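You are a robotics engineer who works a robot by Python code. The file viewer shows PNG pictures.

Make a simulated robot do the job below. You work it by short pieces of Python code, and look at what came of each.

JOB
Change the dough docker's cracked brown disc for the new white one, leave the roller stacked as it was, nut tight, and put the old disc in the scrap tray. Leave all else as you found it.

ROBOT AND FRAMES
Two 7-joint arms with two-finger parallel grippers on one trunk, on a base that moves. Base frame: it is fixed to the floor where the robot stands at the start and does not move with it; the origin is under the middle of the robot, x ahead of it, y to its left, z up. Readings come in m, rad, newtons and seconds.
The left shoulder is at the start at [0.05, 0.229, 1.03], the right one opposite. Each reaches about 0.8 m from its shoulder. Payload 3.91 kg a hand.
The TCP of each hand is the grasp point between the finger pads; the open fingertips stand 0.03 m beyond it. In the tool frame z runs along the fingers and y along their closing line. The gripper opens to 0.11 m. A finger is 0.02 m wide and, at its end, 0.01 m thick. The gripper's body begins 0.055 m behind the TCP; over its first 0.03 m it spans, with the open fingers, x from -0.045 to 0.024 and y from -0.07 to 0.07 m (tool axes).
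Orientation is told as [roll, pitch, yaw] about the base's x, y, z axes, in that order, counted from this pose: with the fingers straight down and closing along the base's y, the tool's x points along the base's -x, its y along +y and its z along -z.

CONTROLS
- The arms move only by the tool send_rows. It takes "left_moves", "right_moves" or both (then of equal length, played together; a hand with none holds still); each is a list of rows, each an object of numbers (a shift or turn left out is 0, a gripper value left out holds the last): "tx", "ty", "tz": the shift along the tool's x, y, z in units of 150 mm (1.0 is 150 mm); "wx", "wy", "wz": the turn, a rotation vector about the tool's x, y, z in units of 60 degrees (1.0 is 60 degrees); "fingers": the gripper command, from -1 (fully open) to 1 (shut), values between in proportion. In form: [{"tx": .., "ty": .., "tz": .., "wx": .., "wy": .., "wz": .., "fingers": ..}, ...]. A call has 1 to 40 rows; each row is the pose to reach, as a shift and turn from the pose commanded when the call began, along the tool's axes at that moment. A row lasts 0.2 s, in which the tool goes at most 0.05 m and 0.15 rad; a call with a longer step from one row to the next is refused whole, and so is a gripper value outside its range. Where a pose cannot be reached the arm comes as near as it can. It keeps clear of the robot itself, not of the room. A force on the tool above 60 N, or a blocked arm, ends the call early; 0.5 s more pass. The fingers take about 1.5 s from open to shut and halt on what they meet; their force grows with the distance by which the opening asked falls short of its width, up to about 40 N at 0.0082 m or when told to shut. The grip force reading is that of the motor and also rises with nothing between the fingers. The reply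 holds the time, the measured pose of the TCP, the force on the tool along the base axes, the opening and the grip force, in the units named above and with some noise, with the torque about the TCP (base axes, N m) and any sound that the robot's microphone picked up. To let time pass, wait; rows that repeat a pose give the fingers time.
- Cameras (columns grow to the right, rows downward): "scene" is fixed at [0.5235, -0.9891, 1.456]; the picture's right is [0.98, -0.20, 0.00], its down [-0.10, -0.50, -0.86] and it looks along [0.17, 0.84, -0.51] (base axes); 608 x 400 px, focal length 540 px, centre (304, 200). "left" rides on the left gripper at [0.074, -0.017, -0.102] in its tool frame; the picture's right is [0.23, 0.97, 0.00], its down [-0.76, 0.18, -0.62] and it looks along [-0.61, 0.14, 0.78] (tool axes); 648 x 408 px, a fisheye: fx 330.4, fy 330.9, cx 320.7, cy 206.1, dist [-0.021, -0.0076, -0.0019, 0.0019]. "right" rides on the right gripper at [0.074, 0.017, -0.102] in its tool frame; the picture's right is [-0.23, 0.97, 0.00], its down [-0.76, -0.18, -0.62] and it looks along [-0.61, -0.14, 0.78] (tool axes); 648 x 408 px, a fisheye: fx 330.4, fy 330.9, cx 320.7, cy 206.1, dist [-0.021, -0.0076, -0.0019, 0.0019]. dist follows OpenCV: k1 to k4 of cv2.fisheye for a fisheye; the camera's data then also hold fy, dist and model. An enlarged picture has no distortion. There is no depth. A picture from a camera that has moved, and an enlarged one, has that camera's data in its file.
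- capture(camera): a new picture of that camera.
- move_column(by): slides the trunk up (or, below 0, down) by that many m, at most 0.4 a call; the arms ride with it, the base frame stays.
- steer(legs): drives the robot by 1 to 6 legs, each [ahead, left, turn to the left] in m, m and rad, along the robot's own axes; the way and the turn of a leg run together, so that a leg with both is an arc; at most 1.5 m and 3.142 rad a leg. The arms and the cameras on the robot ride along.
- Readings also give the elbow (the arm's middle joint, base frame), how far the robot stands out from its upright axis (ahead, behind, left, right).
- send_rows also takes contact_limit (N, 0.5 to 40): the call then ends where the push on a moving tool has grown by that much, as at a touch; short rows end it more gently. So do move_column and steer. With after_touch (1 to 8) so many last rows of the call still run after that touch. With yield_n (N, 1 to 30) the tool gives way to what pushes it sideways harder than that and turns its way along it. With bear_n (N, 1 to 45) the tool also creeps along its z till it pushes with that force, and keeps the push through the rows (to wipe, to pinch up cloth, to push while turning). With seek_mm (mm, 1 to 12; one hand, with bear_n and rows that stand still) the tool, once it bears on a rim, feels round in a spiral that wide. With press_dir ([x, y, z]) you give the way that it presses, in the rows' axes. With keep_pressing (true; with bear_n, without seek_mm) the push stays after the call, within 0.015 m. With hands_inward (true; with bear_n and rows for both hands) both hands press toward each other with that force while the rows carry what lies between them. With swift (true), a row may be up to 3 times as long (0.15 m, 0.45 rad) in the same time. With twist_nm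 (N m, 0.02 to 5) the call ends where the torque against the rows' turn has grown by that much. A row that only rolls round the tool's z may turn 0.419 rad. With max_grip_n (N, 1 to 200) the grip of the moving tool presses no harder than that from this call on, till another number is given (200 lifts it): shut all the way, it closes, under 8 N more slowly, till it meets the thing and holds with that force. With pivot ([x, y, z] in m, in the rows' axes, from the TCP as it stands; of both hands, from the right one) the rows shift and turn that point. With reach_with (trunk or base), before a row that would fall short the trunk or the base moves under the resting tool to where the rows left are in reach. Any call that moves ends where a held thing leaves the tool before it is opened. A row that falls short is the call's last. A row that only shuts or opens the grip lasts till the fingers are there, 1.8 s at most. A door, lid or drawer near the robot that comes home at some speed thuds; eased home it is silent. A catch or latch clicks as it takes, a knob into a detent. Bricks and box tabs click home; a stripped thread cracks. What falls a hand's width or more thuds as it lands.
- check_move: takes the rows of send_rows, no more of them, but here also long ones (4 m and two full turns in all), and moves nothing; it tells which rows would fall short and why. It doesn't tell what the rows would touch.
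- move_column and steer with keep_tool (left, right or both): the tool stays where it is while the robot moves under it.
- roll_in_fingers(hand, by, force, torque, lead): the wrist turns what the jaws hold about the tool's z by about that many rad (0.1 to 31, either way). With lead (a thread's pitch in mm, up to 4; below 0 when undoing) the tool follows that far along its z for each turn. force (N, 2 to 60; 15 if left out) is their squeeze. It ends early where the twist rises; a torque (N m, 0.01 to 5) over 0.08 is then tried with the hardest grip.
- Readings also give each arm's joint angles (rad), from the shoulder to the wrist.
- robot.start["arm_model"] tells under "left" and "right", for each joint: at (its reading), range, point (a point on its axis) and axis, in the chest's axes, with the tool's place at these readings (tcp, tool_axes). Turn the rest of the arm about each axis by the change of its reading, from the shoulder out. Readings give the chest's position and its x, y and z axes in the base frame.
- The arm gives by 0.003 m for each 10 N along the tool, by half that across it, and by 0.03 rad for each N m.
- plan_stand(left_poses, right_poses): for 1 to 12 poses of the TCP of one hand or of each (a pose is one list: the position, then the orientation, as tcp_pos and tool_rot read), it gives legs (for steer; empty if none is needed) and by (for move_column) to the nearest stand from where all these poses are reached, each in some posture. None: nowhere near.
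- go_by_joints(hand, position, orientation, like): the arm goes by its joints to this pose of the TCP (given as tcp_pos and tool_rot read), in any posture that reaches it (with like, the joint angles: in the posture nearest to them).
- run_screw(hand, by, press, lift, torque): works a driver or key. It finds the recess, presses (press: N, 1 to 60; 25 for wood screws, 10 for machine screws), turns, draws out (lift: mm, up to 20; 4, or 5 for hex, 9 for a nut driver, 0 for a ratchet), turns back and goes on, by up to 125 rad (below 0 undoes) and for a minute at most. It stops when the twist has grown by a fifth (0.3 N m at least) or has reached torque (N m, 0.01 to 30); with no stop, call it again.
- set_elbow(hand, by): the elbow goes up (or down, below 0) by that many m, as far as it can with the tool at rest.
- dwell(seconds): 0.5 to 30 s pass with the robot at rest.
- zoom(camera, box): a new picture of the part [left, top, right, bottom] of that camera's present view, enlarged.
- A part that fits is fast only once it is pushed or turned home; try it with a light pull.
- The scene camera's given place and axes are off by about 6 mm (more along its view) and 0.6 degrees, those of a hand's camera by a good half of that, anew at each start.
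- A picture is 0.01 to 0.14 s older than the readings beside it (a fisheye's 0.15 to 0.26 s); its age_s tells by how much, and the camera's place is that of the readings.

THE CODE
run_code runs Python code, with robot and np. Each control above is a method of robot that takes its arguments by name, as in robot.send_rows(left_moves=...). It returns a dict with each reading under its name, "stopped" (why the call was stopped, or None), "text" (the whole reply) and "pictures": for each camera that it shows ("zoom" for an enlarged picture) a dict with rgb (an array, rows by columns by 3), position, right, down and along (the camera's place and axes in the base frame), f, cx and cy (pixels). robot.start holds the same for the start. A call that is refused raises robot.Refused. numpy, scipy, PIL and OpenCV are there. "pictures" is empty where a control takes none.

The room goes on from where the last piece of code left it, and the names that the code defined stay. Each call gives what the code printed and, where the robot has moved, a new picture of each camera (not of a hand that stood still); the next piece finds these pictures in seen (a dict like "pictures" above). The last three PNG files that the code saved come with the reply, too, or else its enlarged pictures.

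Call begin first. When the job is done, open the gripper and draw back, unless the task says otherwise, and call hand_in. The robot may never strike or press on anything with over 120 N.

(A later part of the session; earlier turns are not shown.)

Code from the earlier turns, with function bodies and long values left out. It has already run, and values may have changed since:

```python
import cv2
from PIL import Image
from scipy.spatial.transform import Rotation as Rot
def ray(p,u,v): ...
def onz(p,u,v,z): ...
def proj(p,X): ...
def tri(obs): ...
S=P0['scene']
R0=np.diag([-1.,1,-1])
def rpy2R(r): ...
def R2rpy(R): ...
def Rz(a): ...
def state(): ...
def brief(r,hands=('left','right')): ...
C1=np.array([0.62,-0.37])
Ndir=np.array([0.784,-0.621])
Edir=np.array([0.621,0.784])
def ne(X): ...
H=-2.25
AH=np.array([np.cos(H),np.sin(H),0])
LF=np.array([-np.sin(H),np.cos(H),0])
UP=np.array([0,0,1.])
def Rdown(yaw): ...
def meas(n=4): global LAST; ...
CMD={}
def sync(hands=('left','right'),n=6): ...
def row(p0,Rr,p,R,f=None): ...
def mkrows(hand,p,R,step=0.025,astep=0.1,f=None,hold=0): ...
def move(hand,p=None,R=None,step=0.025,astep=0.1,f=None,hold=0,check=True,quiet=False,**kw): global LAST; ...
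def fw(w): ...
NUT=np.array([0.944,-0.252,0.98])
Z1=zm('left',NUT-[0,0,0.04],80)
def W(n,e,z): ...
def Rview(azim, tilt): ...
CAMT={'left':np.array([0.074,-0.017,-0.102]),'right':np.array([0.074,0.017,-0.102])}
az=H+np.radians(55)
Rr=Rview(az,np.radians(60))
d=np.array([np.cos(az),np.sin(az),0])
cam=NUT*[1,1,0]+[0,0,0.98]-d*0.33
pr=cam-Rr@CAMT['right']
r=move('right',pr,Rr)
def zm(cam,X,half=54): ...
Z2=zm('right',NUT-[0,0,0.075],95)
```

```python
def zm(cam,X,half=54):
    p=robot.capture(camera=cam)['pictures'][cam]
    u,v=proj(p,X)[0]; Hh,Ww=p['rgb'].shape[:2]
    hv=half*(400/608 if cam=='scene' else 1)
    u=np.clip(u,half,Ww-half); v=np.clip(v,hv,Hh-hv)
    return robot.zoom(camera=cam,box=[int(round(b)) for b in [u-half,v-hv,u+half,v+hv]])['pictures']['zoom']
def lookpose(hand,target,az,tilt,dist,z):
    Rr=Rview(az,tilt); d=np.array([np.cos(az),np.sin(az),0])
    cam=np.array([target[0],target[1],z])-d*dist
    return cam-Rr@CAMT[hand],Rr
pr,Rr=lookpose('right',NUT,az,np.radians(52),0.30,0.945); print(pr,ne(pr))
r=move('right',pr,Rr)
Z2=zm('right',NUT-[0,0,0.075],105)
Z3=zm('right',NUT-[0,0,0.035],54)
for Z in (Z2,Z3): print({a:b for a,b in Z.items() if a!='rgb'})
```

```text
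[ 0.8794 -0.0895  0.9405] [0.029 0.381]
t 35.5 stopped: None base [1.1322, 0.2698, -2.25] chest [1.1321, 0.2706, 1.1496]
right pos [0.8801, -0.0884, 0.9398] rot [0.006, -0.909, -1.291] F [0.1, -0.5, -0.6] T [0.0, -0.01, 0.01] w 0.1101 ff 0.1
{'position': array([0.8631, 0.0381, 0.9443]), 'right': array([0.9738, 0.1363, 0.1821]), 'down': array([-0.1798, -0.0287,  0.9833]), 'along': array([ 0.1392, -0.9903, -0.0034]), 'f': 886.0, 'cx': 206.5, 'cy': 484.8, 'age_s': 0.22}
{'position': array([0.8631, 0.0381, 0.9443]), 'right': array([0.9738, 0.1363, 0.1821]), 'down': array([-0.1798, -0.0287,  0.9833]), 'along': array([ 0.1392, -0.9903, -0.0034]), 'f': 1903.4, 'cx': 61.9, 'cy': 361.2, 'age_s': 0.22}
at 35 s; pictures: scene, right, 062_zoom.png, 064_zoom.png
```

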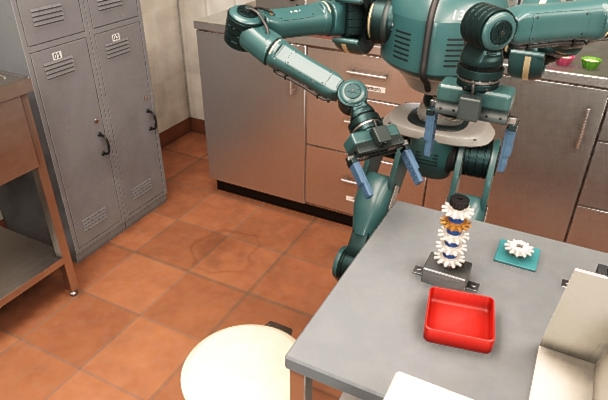

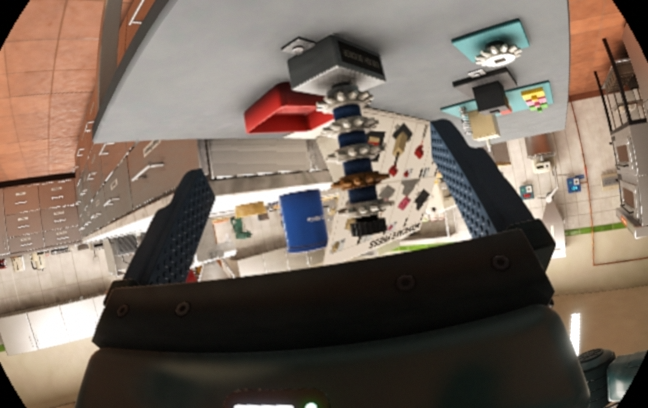

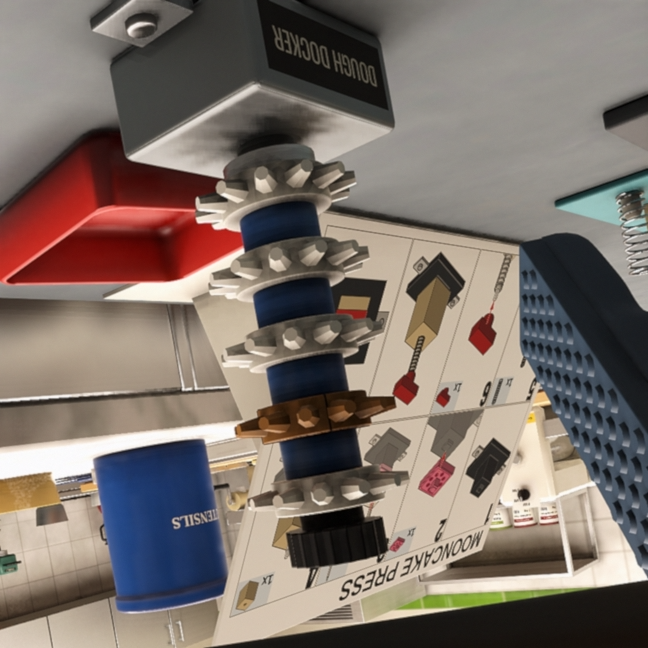

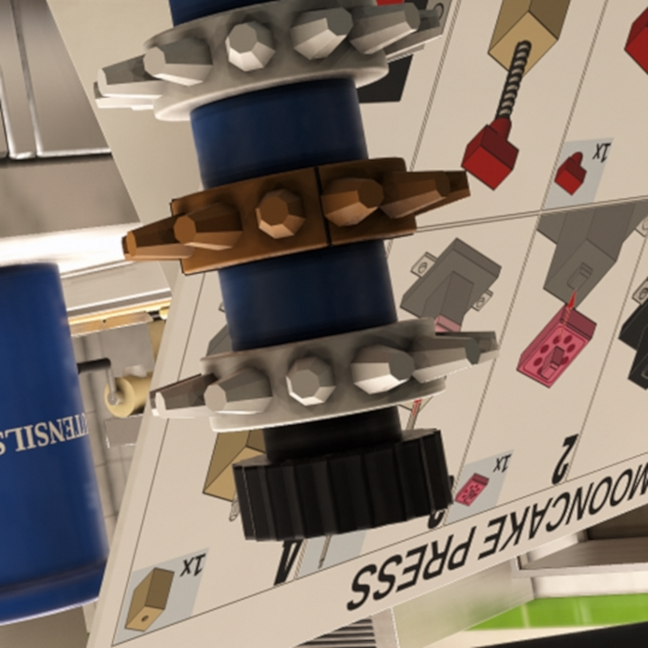

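```python
def plane(p,O,ex,ey,half=(0.04,0.04),res=0.0001,grid=0.01,name=None,lab=(0,0)):
    O=np.array(O,float); xs=np.arange(-half[0],half[0],res); ys=np.arange(half[1],-half[1],-res)
    Xg,Yg=np.meshgrid(xs,ys); P=O+Xg.reshape(-1,1)*ex+Yg.reshape(-1,1)*ey
    uv=proj(p,P).reshape(len(ys),len(xs),2).astype(np.float32)-(0.5 if not p.get('model') else 0)
    im=cv2.remap(np.ascontiguousarray(p['rgb']).astype(np.uint8),uv[...,0],uv[...,1],cv2.INTER_CUBIC)
    raw=im.copy()
    if grid:
        ov=im.copy()
        for g in np.arange(np.ceil((lab[0]-half[0])/grid),np.floor((lab[0]+half[0])/grid)+1)*grid:
            x=int(round((g-lab[0]+half[0])/res)); cv2.line(ov,(x,0),(x,len(ys)),(0,255,0),1); cv2.putText(im,'%d'%round(g*1000),(x+2,12),0,0.4,(255,255,0),1)
        for g in np.arange(np.ceil((lab[1]-half[1])/grid),np.floor((lab[1]+half[1])/grid)+1)*grid:
            y=int(round((half[1]-(g-lab[1]))/res)); cv2.line(ov,(0,y),(len(xs),y),(0,255,0),1); cv2.putText(im,'%d'%round(g*1000),(2,y-2),0,0.4,(255,255,0),1)
        m=(ov!=raw).any(2); im[m]=(0.6*im[m]+0.4*ov[m]).astype(np.uint8)
    if name: Image.fromarray(im).save(name)
    return im if grid else raw
def side(p,O,half=(0.04,0.04),**k):
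    d=np.array(O)-p['position']; d[2]=0; d/=np.linalg.norm(d); ex=np.cross(d,UP)
    return plane(p,O,ex,UP,half,lab=(0,O[2]),**k)
def top(p,O,half=(0.04,0.04),**k): return plane(p,O,-LF,AH,half,**k)
X,e=tri([(Z1,375,432),(Z3,349,531)]); print(X,e)
side(Z3,[X[0],X[1],0.945],(0.045,0.045),name='a.png')
side(Z2,[X[0],X[1],0.89],(0.06,0.11),res=0.00025,name='b.png')
top(Z1,X,name='c.png');
```

```text
[ 0.9482 -0.259   0.978 ] [0.0026, 0.0026]
at 35 s; pictures: a.png, b.png, c.png
```

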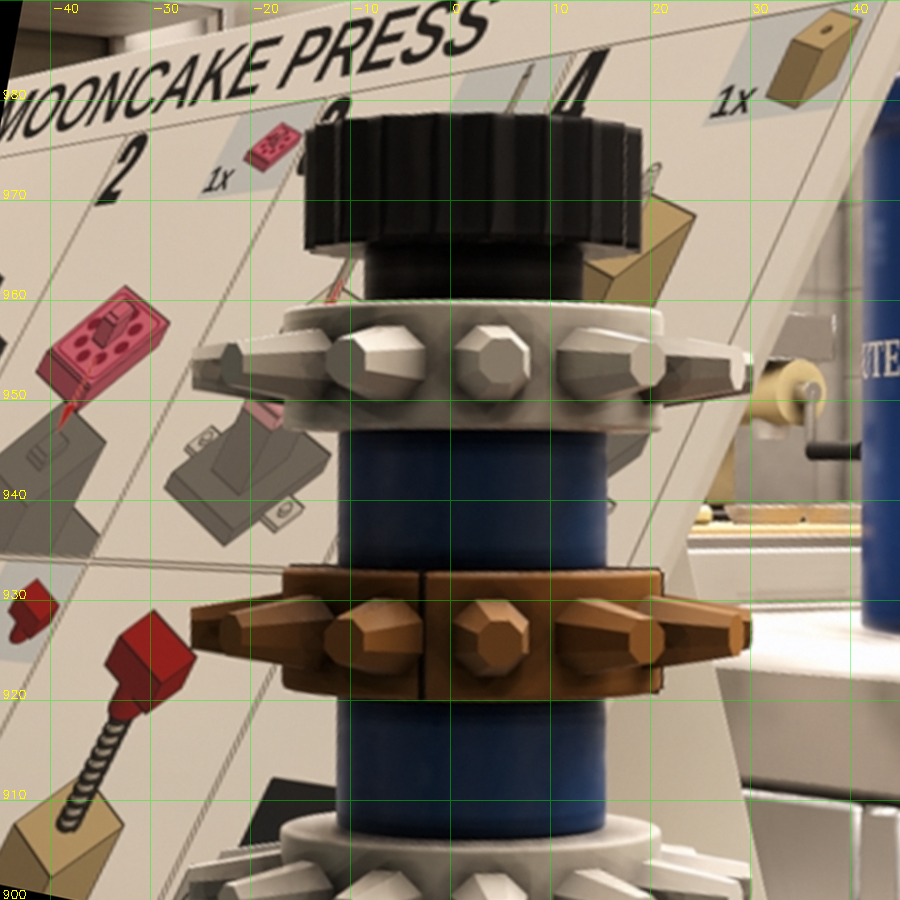

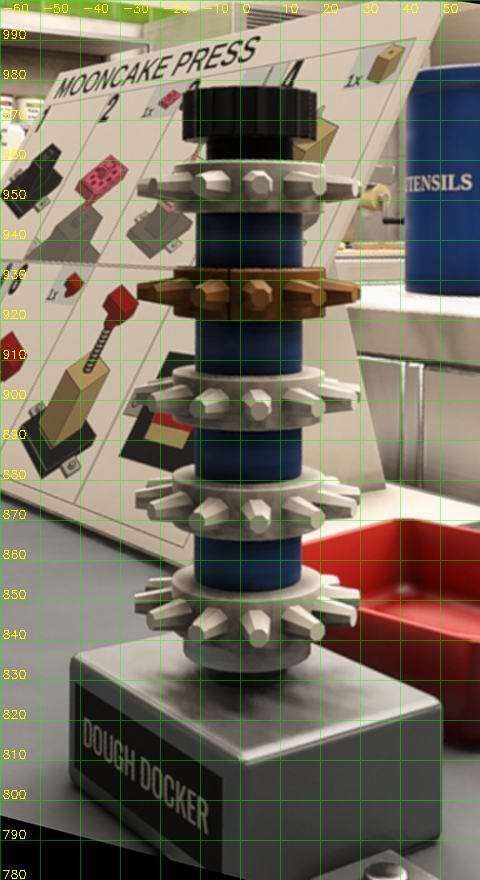

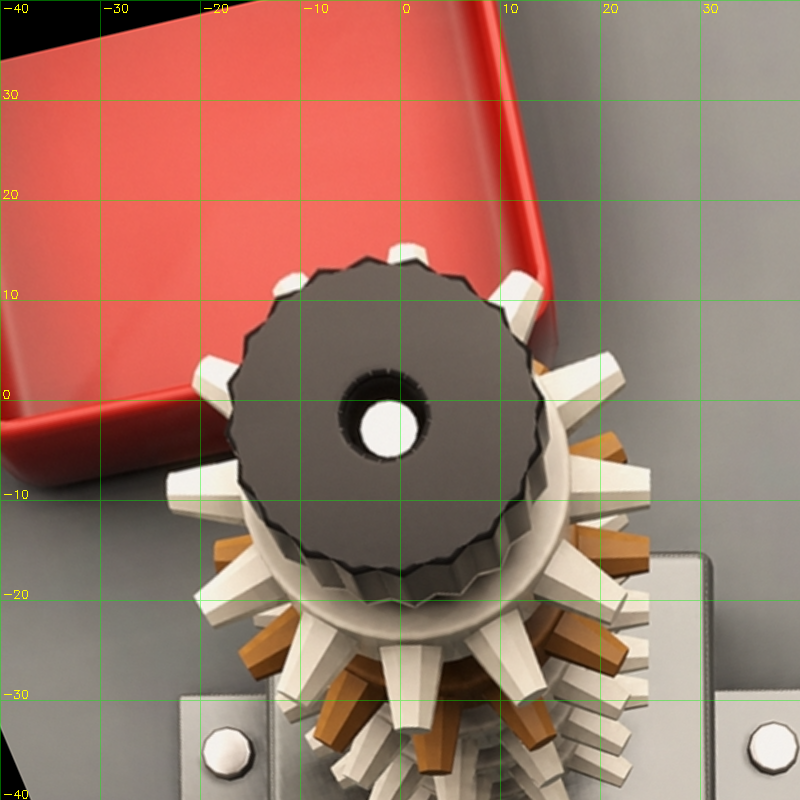

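```python
print('card bottom',ne(onz(S,575,269,.79)), ne(onz(Z2,326,211,.79)))
Xc,e=tri([(S,540,345),(Z2,214,645)]); print('card top',Xc,ne(Xc),e)
NUT=np.array([0.949,-0.257,0.978])
VIEWS=[]
def Rt(yaw,tilt=0,roll=0): return Rz(yaw)@Rot.from_euler('y',-tilt).as_matrix()@Rot.from_euler('x',roll).as_matrix()@R0
D=np.radians
specs=[(0,0,0,0.10,0,0),(0,0,0,0.055,0,0),(45,0,0,0.07,0,0),(90,0,0,0.07,0,0),(-45,0,0,0.07,0,0),(-80,0,0,0.09,0,0),(0,0,0,0.09,-0.06,0.03),(0,0,0,0.15,-0.09,-0.04),(20,15,0,0.07,-0.06,0.03),(0,0,0,0.07,-0.03,-0.02)]
for (yw,tl,rl,dz,da,dl) in specs:
    p=NUT+UP*dz+AH*da+LF*dl
    try: r=move('left',p,Rt(H+D(yw),D(tl),D(rl)),quiet=True)
    except RuntimeError: continue
    robot.dwell(seconds=0.6)
    Z=zm('left',NUT-[0,0,0.03],80); VIEWS.append(dict(Z=Z,r=r,cmd=CMD['left'],spec=(yw,tl,rl,dz,da,dl))); print(yw,r['left_joint angles'])
ims=[top(v['Z'],NUT,half=(0.025,0.025),res=0.000167,grid=0) for v in VIEWS]
while len(ims)%5: ims.append(ims[0]*0)
Image.fromarray(np.vstack([np.hstack(ims[i:i+5]) for i in range(0,len(ims),5)])).save('a.png')
```

```text
card bottom [0.403 0.462] [0.403 0.169]
card top [ 0.907  -0.5947  1.0259] [0.365 0.002] [0.0413, 0.0413]
0 [2.014, 0.579, -1.894, 1.403, -1.197, 1.567, -2.379]
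0 [1.944, 0.597, -1.913, 1.449, -1.251, 1.489, -2.354]
45 [2.011, 0.574, -1.976, 1.435, -1.187, 1.478, -1.592]
90 [2.059, 0.555, -2.056, 1.433, -1.131, 1.436, -0.826]
CHECK: left hand would fall short: row 24 (row 24: joint 7 at its end (1 is at the shoulder); short by 0.0 m and 0.087 rad; another posture of the arm reaches the last pose; with reach_with the robot looks for a place from which the rows are in reach)
CHECK: left hand would fall short: row 24, 25, 26, 27, 28, 29, 30 (row 24: joint 7 at its end (1 is at the shoulder); short by 0.001 m and 0.105 rad; another posture of the arm reaches the last pose; with reach_with the robot looks for a place from which the rows are in reach)
0 [2.075, 0.787, -1.911, 1.712, -1.222, 1.55, -2.283]
0 [2.18, 0.634, -1.829, 1.726, -1.079, 1.616, -2.103]
20 [2.147, 0.827, -2.014, 1.936, -1.477, 1.382, -1.751]
0 [2.004, 0.611, -1.909, 1.58, -1.22, 1.491, -2.246]
at 53 s; pictures: scene, left, a.png
```

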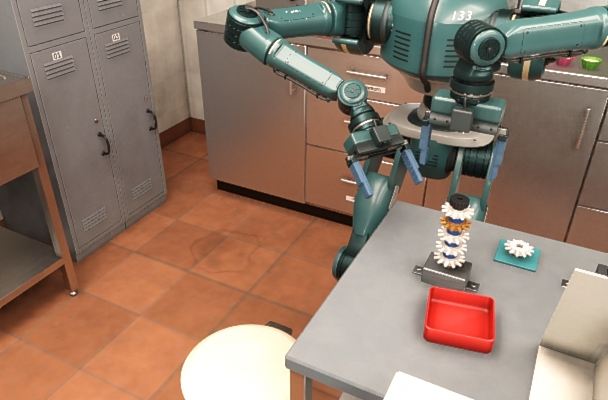

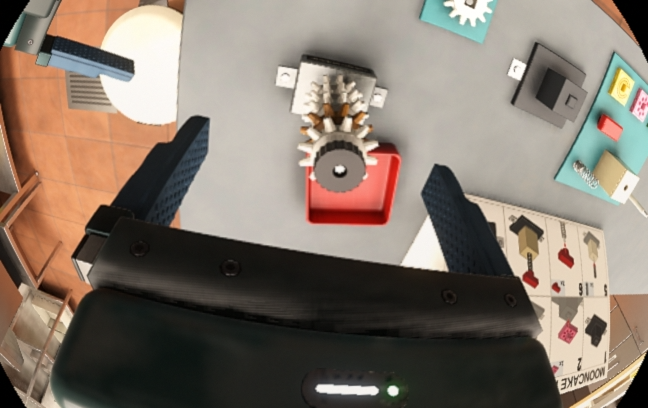

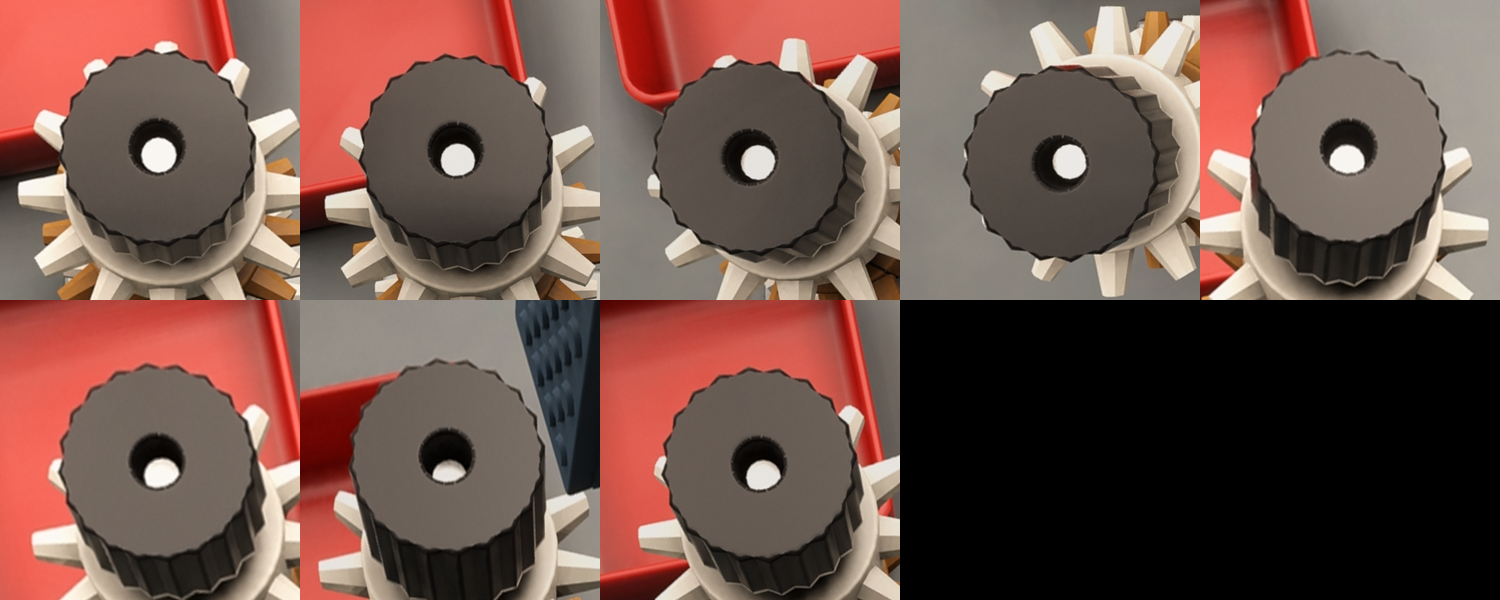

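```python
from scipy.optimize import least_squares
from scipy.ndimage import map_coordinates, gaussian_filter
def sample(p,P,sig=0.7,ch=None):
    g=p['rgb'].astype(float); g=g.mean(2) if ch is None else g@np.array(ch)
    g=gaussian_filter(g,sig); uv=proj(p,P.reshape(-1,3))-(0 if p.get('model') else 0.5)
    return map_coordinates(g,[uv[:,1],uv[:,0]],order=1,mode='nearest').reshape(P.shape[:-1])
def circ(p,O,r0,dr,sign=1,angs=None,it=3,ch=None,fixr=False,log=False):
    O=np.array(O,float); angs=np.arange(0,360,4) if angs is None else np.array(angs); a=np.radians(angs)
    dirs=np.cos(a)[:,None]*(-LF)+np.sin(a)[:,None]*AH
    for k in range(it):
        rs=np.arange(r0-dr,r0+dr,0.00004); P=O+dirs[:,None,:]*rs[None,:,None]
        I=sample(p,P,ch=ch)
        if log: I=np.log(I+10)
        G=np.gradient(I,axis=1); G=np.abs(G) if sign==0 else G*sign
        rr=rs[G.argmax(1)]; pts=dirs[:,:2]*rr[:,None]
        s=least_squares(lambda x:np.linalg.norm(pts-x[:2],axis=1)-(r0 if fixr else x[2]),[0,0,r0],loss='cauchy',f_scale=0.00012,x_scale=0.001)
        O[:2]+=s.x[:2]; r0=r0 if fixr else s.x[2]; dr=max(dr*0.6,0.0005)
    return O,r0,float(np.mean(np.abs(s.fun)<0.0002))
init=[(157,146),(155,149),(150,157),(160,163),(149,147),(157,161),(146,156),(159,163)]
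for v,(a,b) in zip(VIEWS,init):
    O=NUT+(a-150)*0.000167*(-LF)-(b-150)*0.000167*AH
    c,rr,q=circ(v['Z'],O,0.0046,0.0008,log=True); v['c']=c; v['rad']=rr; print(c,round(rr,5),q)
Xc,e=tri([(S,575,269),(Z2,214,645)]); print('card top',Xc,ne(Xc),e)
B1=NUT*[1,1,0]+[0,0,0.797]+LF*0.052; B2=NUT*[1,1,0]+[0,0,0.797]-LF*0.052
rows_=[np.hstack([top(v['Z'],B,half=(0.015,0.015),res=0.000167,grid=0) for v in VIEWS]) for B in (B1,B2)]
Image.fromarray(np.vstack(rows_)).save('a.png')
```

```text
[ 0.9478 -0.2567  0.978 ] 0.00462 0.7444444444444445
[ 0.9483 -0.2564  0.978 ] 0.00462 0.7444444444444445
[ 0.9497 -0.256   0.978 ] 0.00454 0.6555555555555556
[ 0.9489 -0.2542  0.978 ] 0.00452 0.7666666666666667
[ 0.949  -0.2574  0.978 ] 0.00464 0.8111111111111111
[ 0.9494 -0.2544  0.978 ] 0.00454 0.7333333333333333
[ 0.9504 -0.2563  0.978 ] 0.00446 0.6777777777777778
[ 0.9494 -0.2541  0.978 ] 0.00454 0.7555555555555555
card top [ 0.9356 -0.5562  1.055 ] [0.363 0.05 ] [0.0066, 0.0066]
at 53 s; pictures: a.png
```

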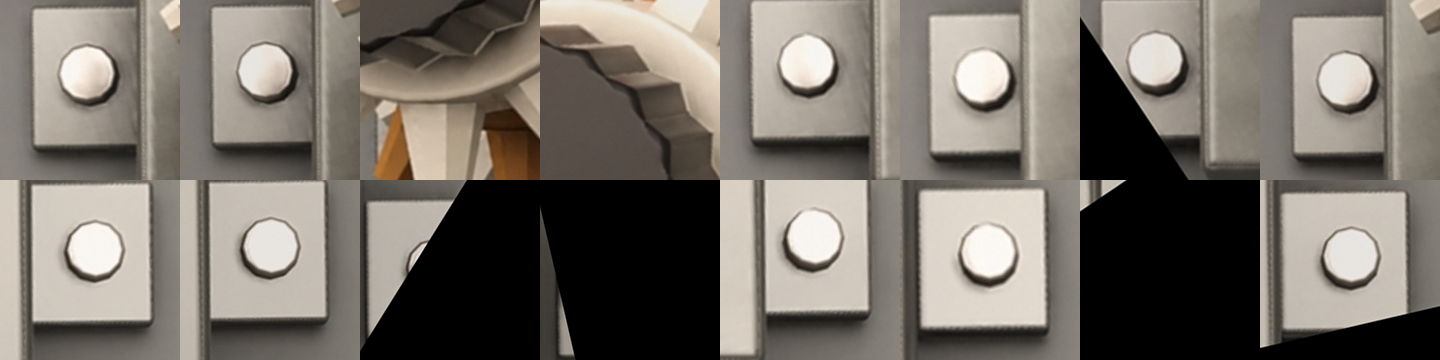

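```python
OBS=[]
for i,v in enumerate(VIEWS): OBS.append((v['Z'],'nut',proj(v['Z'],v['c'])[0]))
ini1={0:(87,74),1:(86,73),4:(87,63),5:(83,79),6:(76,62),7:(86,81)}; ini2={0:(95,70),1:(91,67),4:(94,58),5:(89,73),7:(91,77)}
for nm,B,ini in (('b1',B1,ini1),('b2',B2,ini2)):
    for i,(a,b) in ini.items():
        O=B+(a-90)*0.000167*(-LF)-(b-90)*0.000167*AH
        c,rr,q=circ(VIEWS[i]['Z'],O,0.0045,0.0007,sign=-1); print(nm,i,c,round(rr,5),round(q,2)); OBS.append((VIEWS[i]['Z'],nm,proj(VIEWS[i]['Z'],c)[0]))
def camR(p): 
    M=np.stack([p['right'],p['down'],p['along']],1); U,_,Vt=np.linalg.svd(M); return U@Vt
def corr(p,x):
    q=dict(p); Rc=camR(p); q['position']=np.array(p['position'])+Rc@x[:3]; Rn=Rc@Rot.from_rotvec(x[3:6]).as_matrix()
    q['right'],q['down'],q['along']=Rn.T; return q
def ba(OBS,pts0):
    names=list(pts0)
    def res(x):
        out=[]
        for p,n,uv in OBS:
            X=x[6+3*names.index(n):9+3*names.index(n)]; q=corr(p,x[:6])
            dist=np.linalg.norm(X-q['position'])
            out+=list((proj(q,X)[0]-uv)/p['f']*dist/0.00015)
        return np.r_[out,x[:3]/0.002,x[3:6]/0.005]
    s=least_squares(res,np.r_[np.zeros(6),np.concatenate([pts0[n] for n in names])],x_scale=0.001)
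    sd=np.sqrt(np.diag(np.linalg.inv(s.jac.T@s.jac)))
    print('mount',s.x[:6],sd[:6],'rms mm',np.sqrt(np.mean(s.fun[:-6]**2))*0.15)
    pts={n:s.x[6+3*i:9+3*i] for i,n in enumerate(names)}
    for i,n in enumerate(names): print(n,pts[n],sd[6+3*i:9+3*i])
    return s.x[:6],pts,s
XL,pts,s=ba(OBS,dict(nut=NUT,b1=B1,b2=B2))
print((s.fun[:-6]*0.15).reshape(-1,2).round(2).tolist())
d=pts['b1']-pts['b2']; print('fixture heading',np.arctan2(d[1],d[0])-np.pi/2,np.linalg.norm(d),(pts['b1']+pts['b2'])/2)
# nominal camera in tool frame from readings
for v in VIEWS:
    Rt_=rpy2R(v['r']['left_tool_rot']); pc,Rc=v['cmd']
    print(Rt_.T@(v['Z']['position']-v['r']['left_tcp_pos']), Rc.T@(v['Z']['position']-pc), (Rc.T@camR(v['Z']))[:,2],(Rc.T@camR(v['Z']))[:,0])
```

```text
b1 0 [ 0.988  -0.2922  0.797 ] 0.00435 0.99
b1 1 [ 0.988  -0.2927  0.797 ] 0.00435 0.96
b1 4 [ 0.987  -0.2936  0.797 ] 0.00435 0.93
b1 5 [ 0.989  -0.2922  0.797 ] 0.00434 0.88
b1 6 [ 0.9882 -0.2951  0.797 ] 0.00436 0.98
b1 7 [ 0.9889 -0.2915  0.797 ] 0.00434 0.98
b2 0 [ 0.9057 -0.2266  0.797 ] 0.00434 0.99
b2 1 [ 0.9059 -0.2274  0.797 ] 0.00433 0.98
b2 4 [ 0.9045 -0.2282  0.797 ] 0.00435 0.96
b2 5 [ 0.9069 -0.2269  0.797 ] 0.00432 0.89
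b2 7 [ 0.9069 -0.2262  0.797 ] 0.00431 0.99
mount [-0.0023 -0.0033 -0.0024 -0.0014 -0.0001  0.0258] [0.0002 0.0004 0.0005 0.0009 0.0008 0.0013] rms mm 0.4401583405693111
nut [ 0.9477 -0.2547  0.9723] [0.0001 0.0001 0.0006]
b1 [ 0.9904 -0.2898  0.8001] [0.0002 0.0003 0.0007]
b2 [ 0.9102 -0.2231  0.7991] [0.0003 0.0003 0.0009]
[[-0.33, -0.1], [0.07, -0.1], [-0.39, -0.57], [0.14, 0.44], [0.49, -0.47], [-0.11, 0.08], [0.07, -0.07], [0.08, 0.93], [-0.5, -0.16], [0.16, -0.52], [0.83, -0.45], [-0.23, 0.1], [-0.4, 0.01], [0.15, 0.92], [-0.34, 0.01], [-0.32, -0.65], [0.65, -0.59], [-0.11, 0.21], [0.15, 1.07]]
fixture heading -2.26455693305193 0.10439308036609449 [ 0.9503 -0.2565  0.7996]
[ 0.0751 -0.0188 -0.1037] [ 0.074  -0.0185 -0.1004] [-0.6072  0.1413  0.7819] [ 0.2265  0.974  -0.0002]
[ 0.0728 -0.0179 -0.1011] [ 0.0735 -0.0176 -0.1003] [-0.6072  0.1425  0.7817] [ 0.2278  0.9737 -0.0005]
[ 0.0735 -0.0156 -0.1021] [ 0.0748 -0.0179 -0.101 ] [-0.6083  0.1417  0.781 ] [ 0.2251  0.9743 -0.0014]
[ 0.0738 -0.0161 -0.1022] [ 0.0758 -0.0169 -0.1009] [-0.608   0.1417  0.7812] [ 0.225   0.9743 -0.0016]
[ 0.0724 -0.0183 -0.1035] [ 0.0723 -0.0172 -0.1021] [-0.6067  0.1392  0.7827] [0.2273 0.9738 0.003 ]
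[ 0.0743 -0.018  -0.1026] [ 0.0757 -0.0185 -0.1014] [-0.6065  0.1401  0.7827] [0.2276 0.9738 0.002 ]
[ 0.0744 -0.0175 -0.102 ] [ 0.0745 -0.0164 -0.101 ] [-0.6089  0.1403  0.7807] [0.2281 0.9736 0.0029]
[ 0.0755 -0.0173 -0.1023] [ 0.0755 -0.0175 -0.1   ] [-0.6066  0.1402  0.7826] [0.2261 0.9741 0.0008]
at 53 s; pictures: none, as the robot has not moved
```

```python
NEW=np.array([1.120,-0.205,0.815])
VN=[]
for (yw,dz,da,dl) in [(0,0.22,-0.02,-0.05),(0,0.10,0,0),(60,0.10,0,0),(30,0.08,0.0,-0.03)]:
    p=NEW+UP*dz+AH*da+LF*dl
    r=move('left',p,Rt(H+D(yw)),quiet=True); robot.dwell(seconds=0.6)
    VN.append(zm('left',NEW,60)); print(r['left_joint angles'])
ZN=zm('right',NEW,54)
ims=[top(corr(v,XL),NEW,half=(0.04,0.04),res=0.0002) for v in VN]
Image.fromarray(np.hstack(ims)).save('a.png')
side(ZN,NEW,half=(0.06,0.04),name='b.png',res=0.00015);
```

```text
[2.164, 1.065, -1.972, 2.189, -1.274, 1.515, -2.084]
[1.901, 1.159, -2.122, 2.108, -1.583, 1.292, -2.225]
[1.894, 1.155, -2.115, 2.105, -1.587, 1.293, -1.175]
[1.864, 1.054, -2.147, 2.115, -1.613, 1.218, -1.592]
at 63 s; pictures: scene, left, a.png, b.png
```

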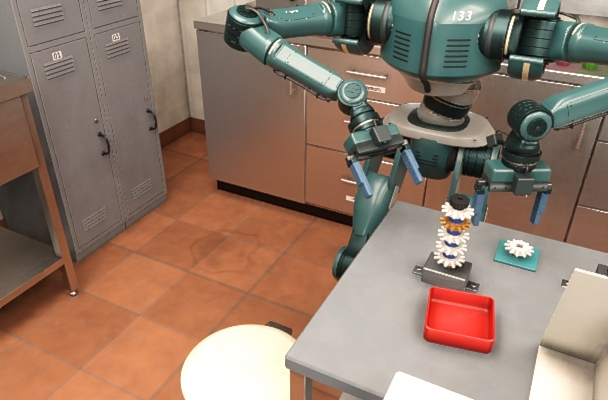

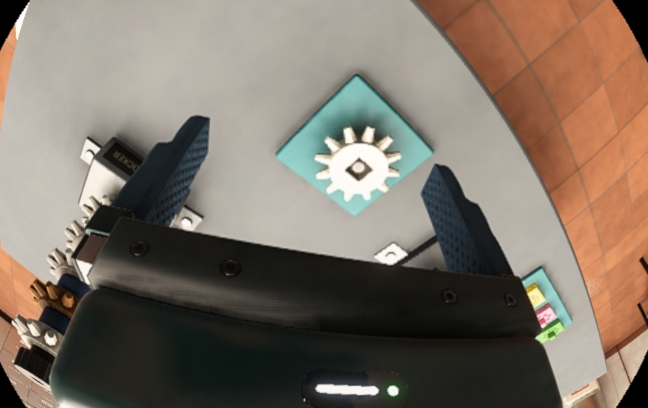

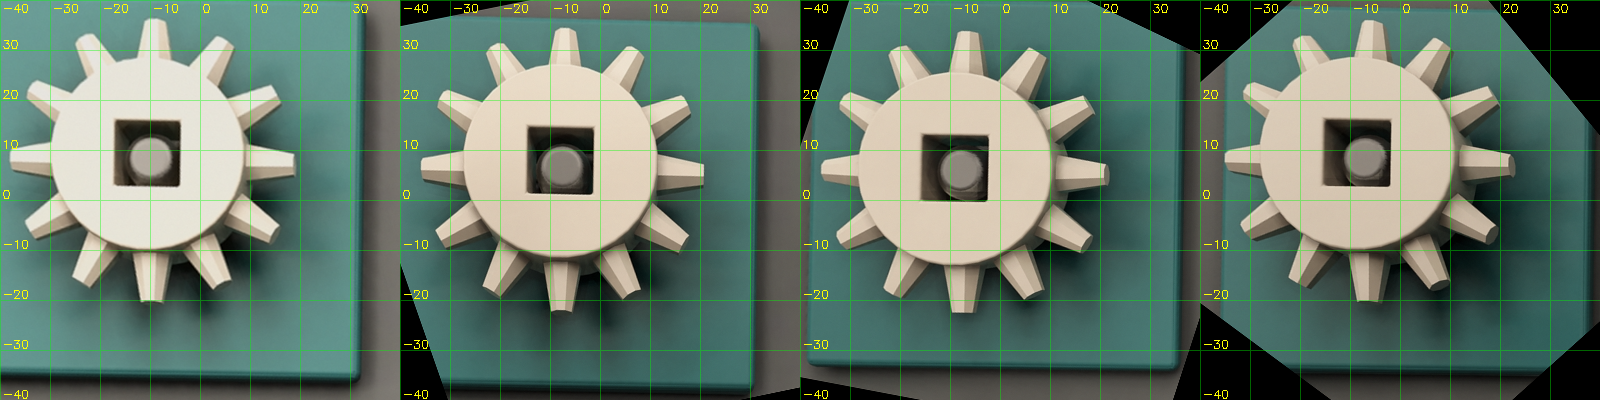

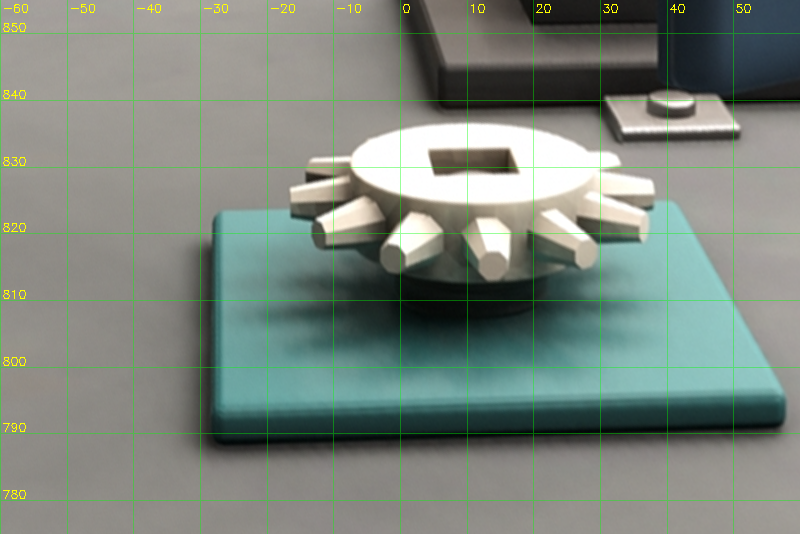

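```python
move('left',NEW+UP*0.24,Rt(H+D(30)),quiet=True)
PT=NUT+UP*0.07
move('left',PT,Rt(H+D(30)),quiet=True)
def nutc(Z,O=None,z=None):
    O=NUT.copy() if O is None else np.array(O)
    im=top(Z,O,half=(0.012,0.012),res=0.0001,grid=0).mean(2)
    yy,xx=np.mgrid[-60:61,-60:61]; rr=np.hypot(xx,yy)
    k=((rr>48)&(rr<58))*1.0; k/=k.sum(); k2=((rr<44)&(rr>34))*1.0; k2/=k2.sum()
    c=cv2.matchTemplate(np.minimum(im,90).astype(np.float32),(k-k2).astype(np.float32),cv2.TM_CCORR)
    b,a=np.unravel_index(c.argmax(),c.shape); O=O+(a+60-120)*0.0001*(-LF)-(b+60-120)*0.0001*AH
    return circ(Z,O,0.0046,0.0006,log=True)
def al(X): X=np.array(X); return np.array([X@AH,X@LF,X[2]])*1000
TEST=[]
for d in [None,AH*0.02,-AH*0.02,LF*0.02,-LF*0.02,UP*0.03,AH*0.02,UP*0.03]:
    if d is not None:
        move('left',PT+d,quiet=True); r=move('left',PT,quiet=True)
    r=robot.dwell(seconds=0.6); Z=zm('left',NUT-[0,0,0.03],80); c,rr,q=nutc(Z); TEST.append((Z,c))
    print(None if d is None else al(d).round(0),'nut',al(c-NUT).round(2),round(q,2),'cam',al(Z['position']-PT).round(2),'pix',proj(Z,c)[0]-[Z['cx'],Z['cy']],Z['f'],'tcp',al(r['left_tcp_pos']-PT).round(1),Z['along'])
```

```text
None nut [-1.13  0.05  0.  ] 0.52 cam [-56.54 -52.07 101.5 ] pix [   4.1086 -295.8683] 1143.0 tcp [-1.1 -1.2 -0.4] [ 0.0438 -0.6201 -0.7833]
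[20. -0.  0.] nut [-0.57 -0.67  0.  ] 0.58 cam [-54.46 -51.94 101.3 ] pix [   4.6094 -304.0333] 1134.0 tcp [ 1.4  0.7 -1.2] [ 0.0458 -0.6205 -0.7828]
[-20.   0.  -0.] nut [ 0.28 -0.34  0.  ] 0.57 cam [-54.26 -51.39 101.2 ] pix [   0.4946 -301.5373] 1134.0 tcp [ 0.7 -0.7 -1.8] [ 0.0451 -0.6203 -0.783 ]
[ 0. 20.  0.] nut [-1.94  0.18  0.  ] 0.58 cam [-57.06 -50.95 100.9 ] pix [  -1.2931 -299.6009] 1141.2 tcp [-0.6  0.1 -2. ] [ 0.0451 -0.6203 -0.7831]
[ -0. -20.  -0.] nut [-0.08 -0.32  0.  ] 0.58 cam [-55.57 -52.32 100.6 ] pix [  -0.4397 -294.5808] 1140.3 tcp [-0.7 -0.8  0.3] [ 0.0465 -0.621  -0.7824]
[ 0.  0. 30.] nut [-1.46  0.5   0.  ] 0.62 cam [-57.72 -50.45 100.3 ] pix [  -5.5733 -293.1458] 1140.3 tcp [-2.1  1.2 -1.5] [ 0.0437 -0.6202 -0.7832]
[20. -0.  0.] nut [-1.61  0.5   0.  ] 0.51 cam [-58.04 -50.84 100.6 ] pix [  -4.404  -292.2967] 1143.0 tcp [-1.7 -0.9 -0.5] [ 0.0436 -0.6202 -0.7832]
[ 0.  0. 30.] nut [-0.33  0.11  0.  ] 0.57 cam [-55.68 -51.38 101.5 ] pix [  -0.681  -298.0918] 1137.6 tcp [-0.   1.  -0.2] [ 0.0454 -0.6204 -0.7829]
at 82 s; pictures: scene, left, 173_zoom.png, 180_zoom.png, 187_zoom.png
```

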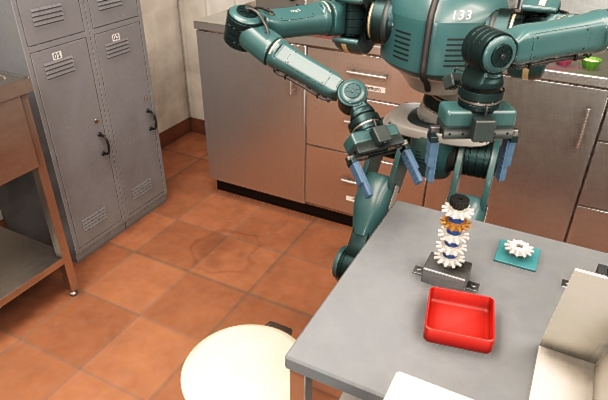

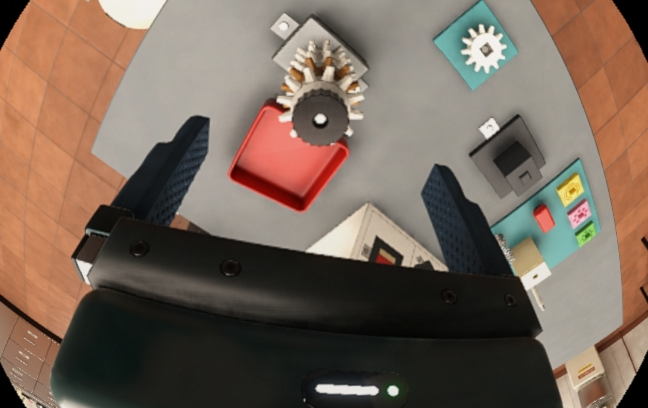

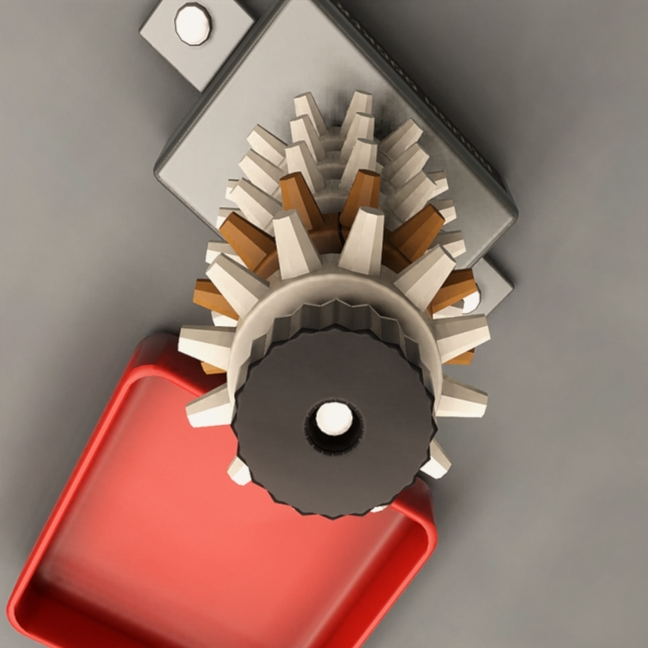

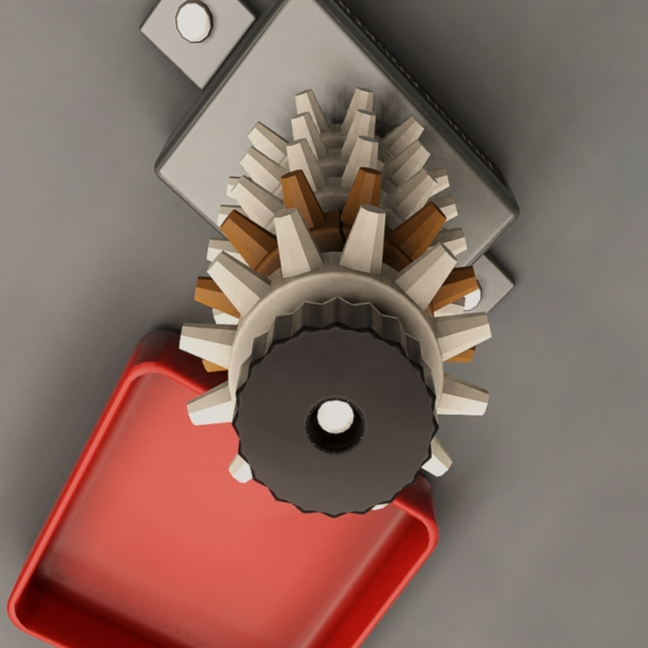

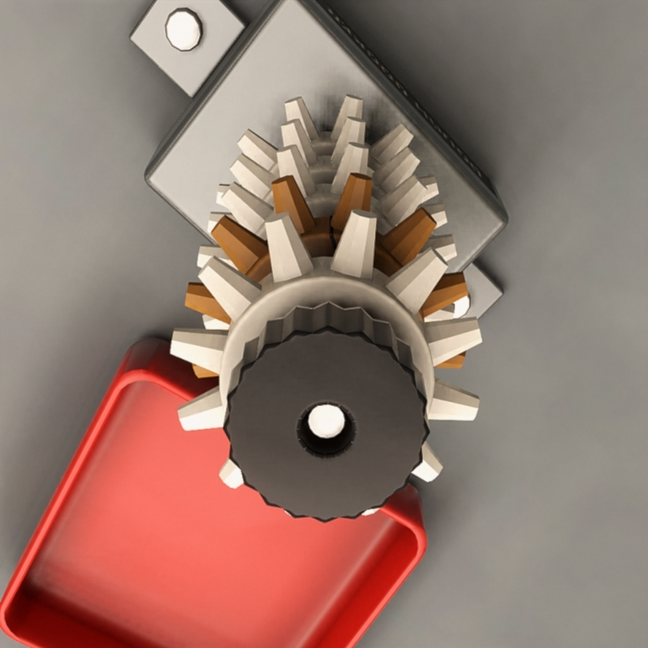

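```python
move('left',NUT+UP*0.10-AH*0.10,quiet=True)
# nominal camera in tool axes
a=np.array([-0.6072,0.141,0.782]); a/=np.linalg.norm(a); rr_=np.array([0.2262,0.9741,0]); rr_-=a*(a@rr_); rr_/=np.linalg.norm(rr_)
RCT=np.stack([rr_,np.cross(a,rr_),a],1); PCT=np.array([0.074,-0.0172,-0.102])
def toolcam(p,x=None):
    q=dict(p); q['position']=PCT.copy(); q['right'],q['down'],q['along']=RCT.T
    return q if x is None else corr(q,x)
def toolpose(p):
    R=camR(p)@RCT.T; return np.array(p['position'])-R@PCT,R
FZ=[]
for w in (0.06,0.03,0.0):
    r=move('left',f=fw(w),hold=8,quiet=True); 
    Z=robot.zoom(camera='left',box=[225,55,425,255])['pictures']['zoom']; FZ.append((Z,r['left_gripper_width'])); print(r['left_gripper_width'],Z['f'],Z['cx'],Z['cy'])
    print(proj(toolcam(Z),[[sx*0.01,sy*r['left_gripper_width']/2,0.03] for sy in (-1,1) for sx in (1,0,-1)]))
```

```text
0.0596 952.4 308.7 495.3
[[127.1153 252.558 ]
 [119.9298 312.1881]
 [113.3168 367.0682]
 [509.1999 333.7919]
 [487.4158 386.9978]
 [467.2763 436.1869]]
0.0301 952.4 308.7 495.3
[[225.8745 273.5549]
 [214.7504 331.4909]
 [204.5006 384.8739]
 [418.7185 314.5549]
 [400.2355 369.2504]
 [383.1662 419.7625]]
0.0 952.4 308.7 495.3
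[[323.7124 294.356 ]
 [308.7999 350.6367]
 [295.0435 402.5545]
 [323.7124 294.356 ]
 [308.7999 350.6367]
 [295.0435 402.5545]]
at 90 s; pictures: scene, left, 193_zoom.png, 196_zoom.png, 199_zoom.png
```

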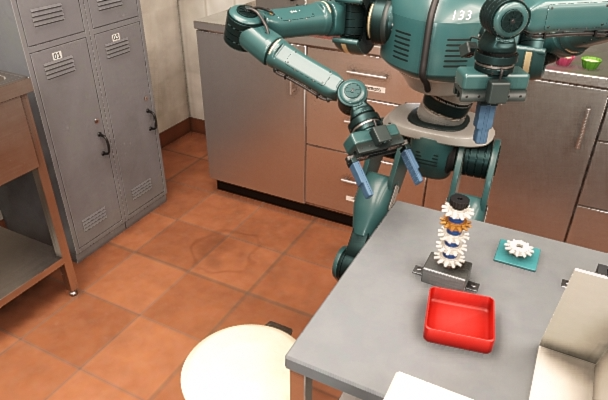

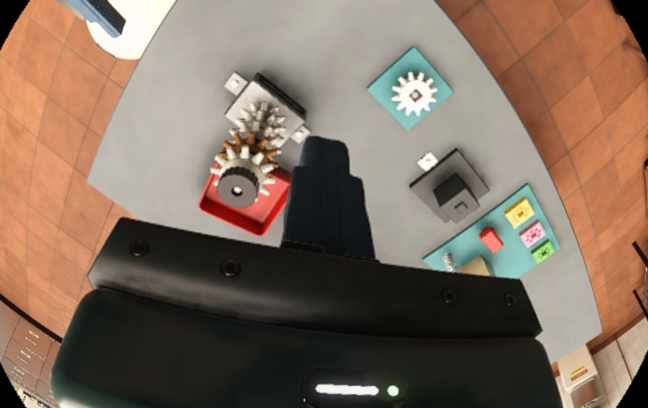

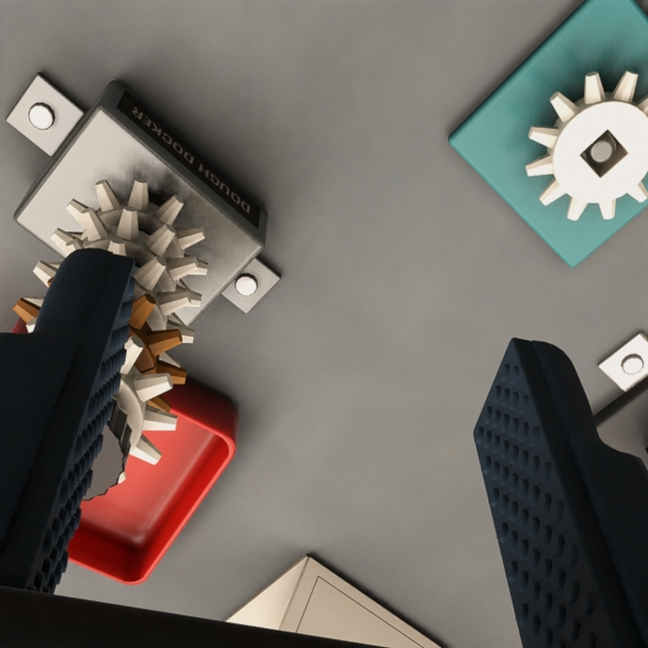

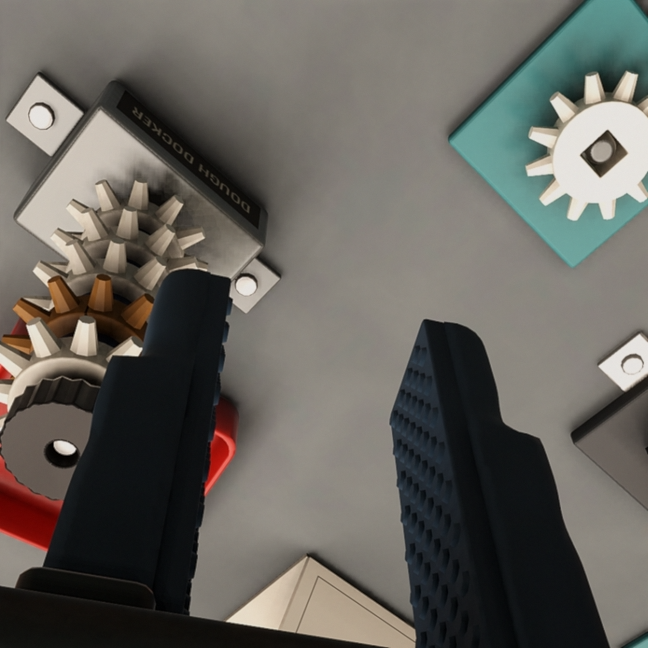

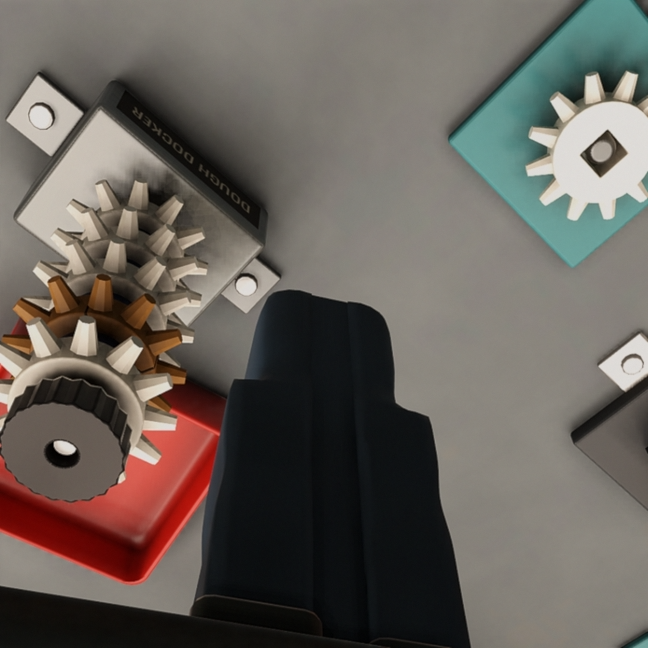

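```python
FO=[(0,-1,1,(134,258)),(0,1,1,(513,338)),(0,1,-1,(474,431)),(1,-1,1,(231,279)),(1,1,1,(424,319)),(1,1,-1,(390,421)),(2,0,1,(329,299))]
OB2=list(OBS)
for Z,c in TEST: OB2.append((Z,'nut',proj(Z,c)[0]))
ini=[(151,154),(160,162),(155,169),(157,153)]
for v,(a,b) in zip(VN,ini):
    q=corr(v,XL); O=NEW+(a-200)*0.0002*(-LF)-(b-200)*0.0002*AH
    c,rr,qq=circ(q,O,0.019,0.0015,sign=-1); print(al(c-NEW),rr,qq); OB2.append((v,'new',proj(q,c)[0]))
Z=FZ[0][0]
OB2+= [(Z,'b2',np.array([40.5,116])),(Z,'b1',np.array([246.5,285])),(Z,'new',np.array([604.5,154])),(Z,'nut',np.array([62.5,452.5]))]
ids=[]; 
for p,n,uv in OB2:
    if id(p) not in ids: ids.append(id(p))
pts0=dict(nut=NUT,b1=B1,b2=B2,new=NEW); names=list(pts0); nP=len(names)
def res(x):
    out=[]; vv=x[8+3*nP:].reshape(-1,6)
    for p,n,uv in OB2:
        X=x[8+3*names.index(n):11+3*names.index(n)]; q=corr(p,x[:6]+vv[ids.index(id(p))])
        out+=list((proj(q,X)[0]-uv)/p['f']*np.linalg.norm(X-q['position'])/0.0001)
    for i,sy,sx,uv in FO:
        Zf,w=FZ[i]; out+=list((proj(toolcam(Zf,x[:6]),[sx*(0.0095+x[6]),sy*w/2,0.03+x[7]])[0]-uv)/2.0)
    return np.r_[out,x[:3]/0.002,x[3:6]/0.004,x[6]/0.001,x[7]/0.0007,(vv[:,:3]/0.0006).ravel(),(vv[:,3:]/0.0012).ravel()]
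s=least_squares(res,np.r_[np.zeros(8),np.concatenate([pts0[n] for n in names]),np.zeros(6*len(ids))],x_scale=0.001)
sd=np.sqrt(np.diag(np.linalg.inv(s.jac.T@s.jac)))
XL=s.x[:6]; print('mount',s.x[:8],sd[:8],'chi2',np.sum(s.fun**2),len(s.fun)-len(s.x))
pts={n:s.x[8+3*i:11+3*i] for i,n in enumerate(names)}
for i,n in enumerate(names): print(n,pts[n],sd[8+3*i:11+3*i])
d=pts['b1']-pts['b2']; print('fixture heading',np.arctan2(d[1],d[0])-np.pi/2,np.linalg.norm(d),(pts['b1']+pts['b2'])/2)
print((s.x[8+3*nP:].reshape(-1,6)*1000).round(1))
```

```text
[ 9.455  10.6277  0.    ] 0.019245343780362415 0.9222222222222223
[7.961  8.0458 0.    ] 0.019349317756017767 0.9777777777777777
[6.394  9.0973 0.    ] 0.01931998302135408 1.0
[9.5032 8.6485 0.    ] 0.019339381858895187 0.9444444444444444
mount [-0.0009  0.0004 -0.0033  0.0018 -0.0013  0.0002  0.0002  0.0001] [0.0004 0.0005 0.0008 0.0018 0.0021 0.0017 0.0002 0.0007] chi2 86.06833625087475 72
nut [ 0.9482 -0.2559  0.9763] [0.0002 0.0004 0.0009]
b1 [ 0.9888 -0.2883  0.8045] [0.0004 0.0007 0.0016]
b2 [ 0.9075 -0.2238  0.8041] [0.0005 0.0006 0.0016]
new [ 1.1214 -0.216   0.8229] [0.0004 0.0007 0.0015]
fixture heading -2.242009467761058 0.10375482439426985 [ 0.9482 -0.256   0.8043]
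[[ 1.  -0.5  0.4 -0.2  0.6 -1. ]
 [ 0.8  0.  -1.1  0.8 -0.2 -0.5]
 [-0.3 -0.3 -0.1  0.3 -0.2 -0.1]
 [-0.7  0.2  0.1 -0.1 -0.5 -0.1]
 [ 0.4 -1.2 -0.1  0.3  0.5  1.2]
 [ 0.5  0.7  0.2 -0.9 -0.4 -0.1]
 [ 0.2 -0.2 -0.8  1.2  1.   0.6]
 [ 0.4  1.2 -0.2 -0.5  0.4 -0.3]
 [-0.4 -0.2 -0.   0.1 -0.3 -0.1]
 [ 0.4 -0.1 -0.   0.1  0.3  0.1]
 [ 0.7 -0.7 -0.2  0.6  0.5  0.1]
 [-0.9  0.2  0.1 -0.2 -0.7 -0.2]
 [ 0.5 -0.6 -0.1  0.4  0.3  0.1]
 [-0.8 -0.2 -0.1  0.2 -0.6 -0.2]
 [-0.9 -0.1 -0.   0.1 -0.7 -0.2]
 [ 0.1 -0.6 -0.2  0.5  0.   0. ]
 [ 0.3 -0.1 -0.1  0.2  0.4  0.1]
 [ 0.3  0.4  0.1 -0.4  0.2  0.1]
 [-1.2 -0.1 -0.   0.1 -1.  -0.3]
 [ 0.7  0.4 -0.  -0.3  0.6  0.1]
 [-1.  -0.4  0.4 -0.5 -0.3  0.1]]
at 90 s; pictures: none, as the robot has not moved
```

```python
SH=np.array([0.9482,-0.2559,0.]); NUT=SH+UP*0.9765; NEW=np.array([1.1214,-0.216,0.823]); HF=-2.242
def lookL(X,half=70):
    robot.dwell(seconds=0.5)
    Z=zm('left',X,half); tp,tR=toolpose(Z); q=corr(Z,XL); q['tp']=tp; q['tR']=tR; return q
def lookR(X,half=54): return zm('right',X,half)
YN=HF+D(75)
move('left',NUT+UP*0.07,Rt(YN),f=fw(0.06),hold=4,quiet=True)
r=move('left',NUT+UP*0.04,step=0.008)
Z=lookL(NUT); c,rr,q=nutc(Z); print('nut-tool',al(c-Z['tp']),rr,q)
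Zr=lookR(NUT); side(Zr,NUT-UP*0.005,(0.045,0.04),name='a.png'); top(Z,NUT,name='b.png');
```

```text
t 94.4 stopped: None base [1.1322, 0.2698, -2.25] chest [1.1324, 0.2711, 1.1489]
left pos [0.9473, -0.2564, 1.0149] rot [0.002, 0.0, -0.931] F [-0.2, -0.1, 0.0] T [0.05, 0.0, -0.02] w 0.0595 ff 0.0
nut-tool [ -0.1886   1.3947 -38.7061] 0.004857160072631812 0.7777777777777778
at 95 s; pictures: scene, left, a.png, b.png
```

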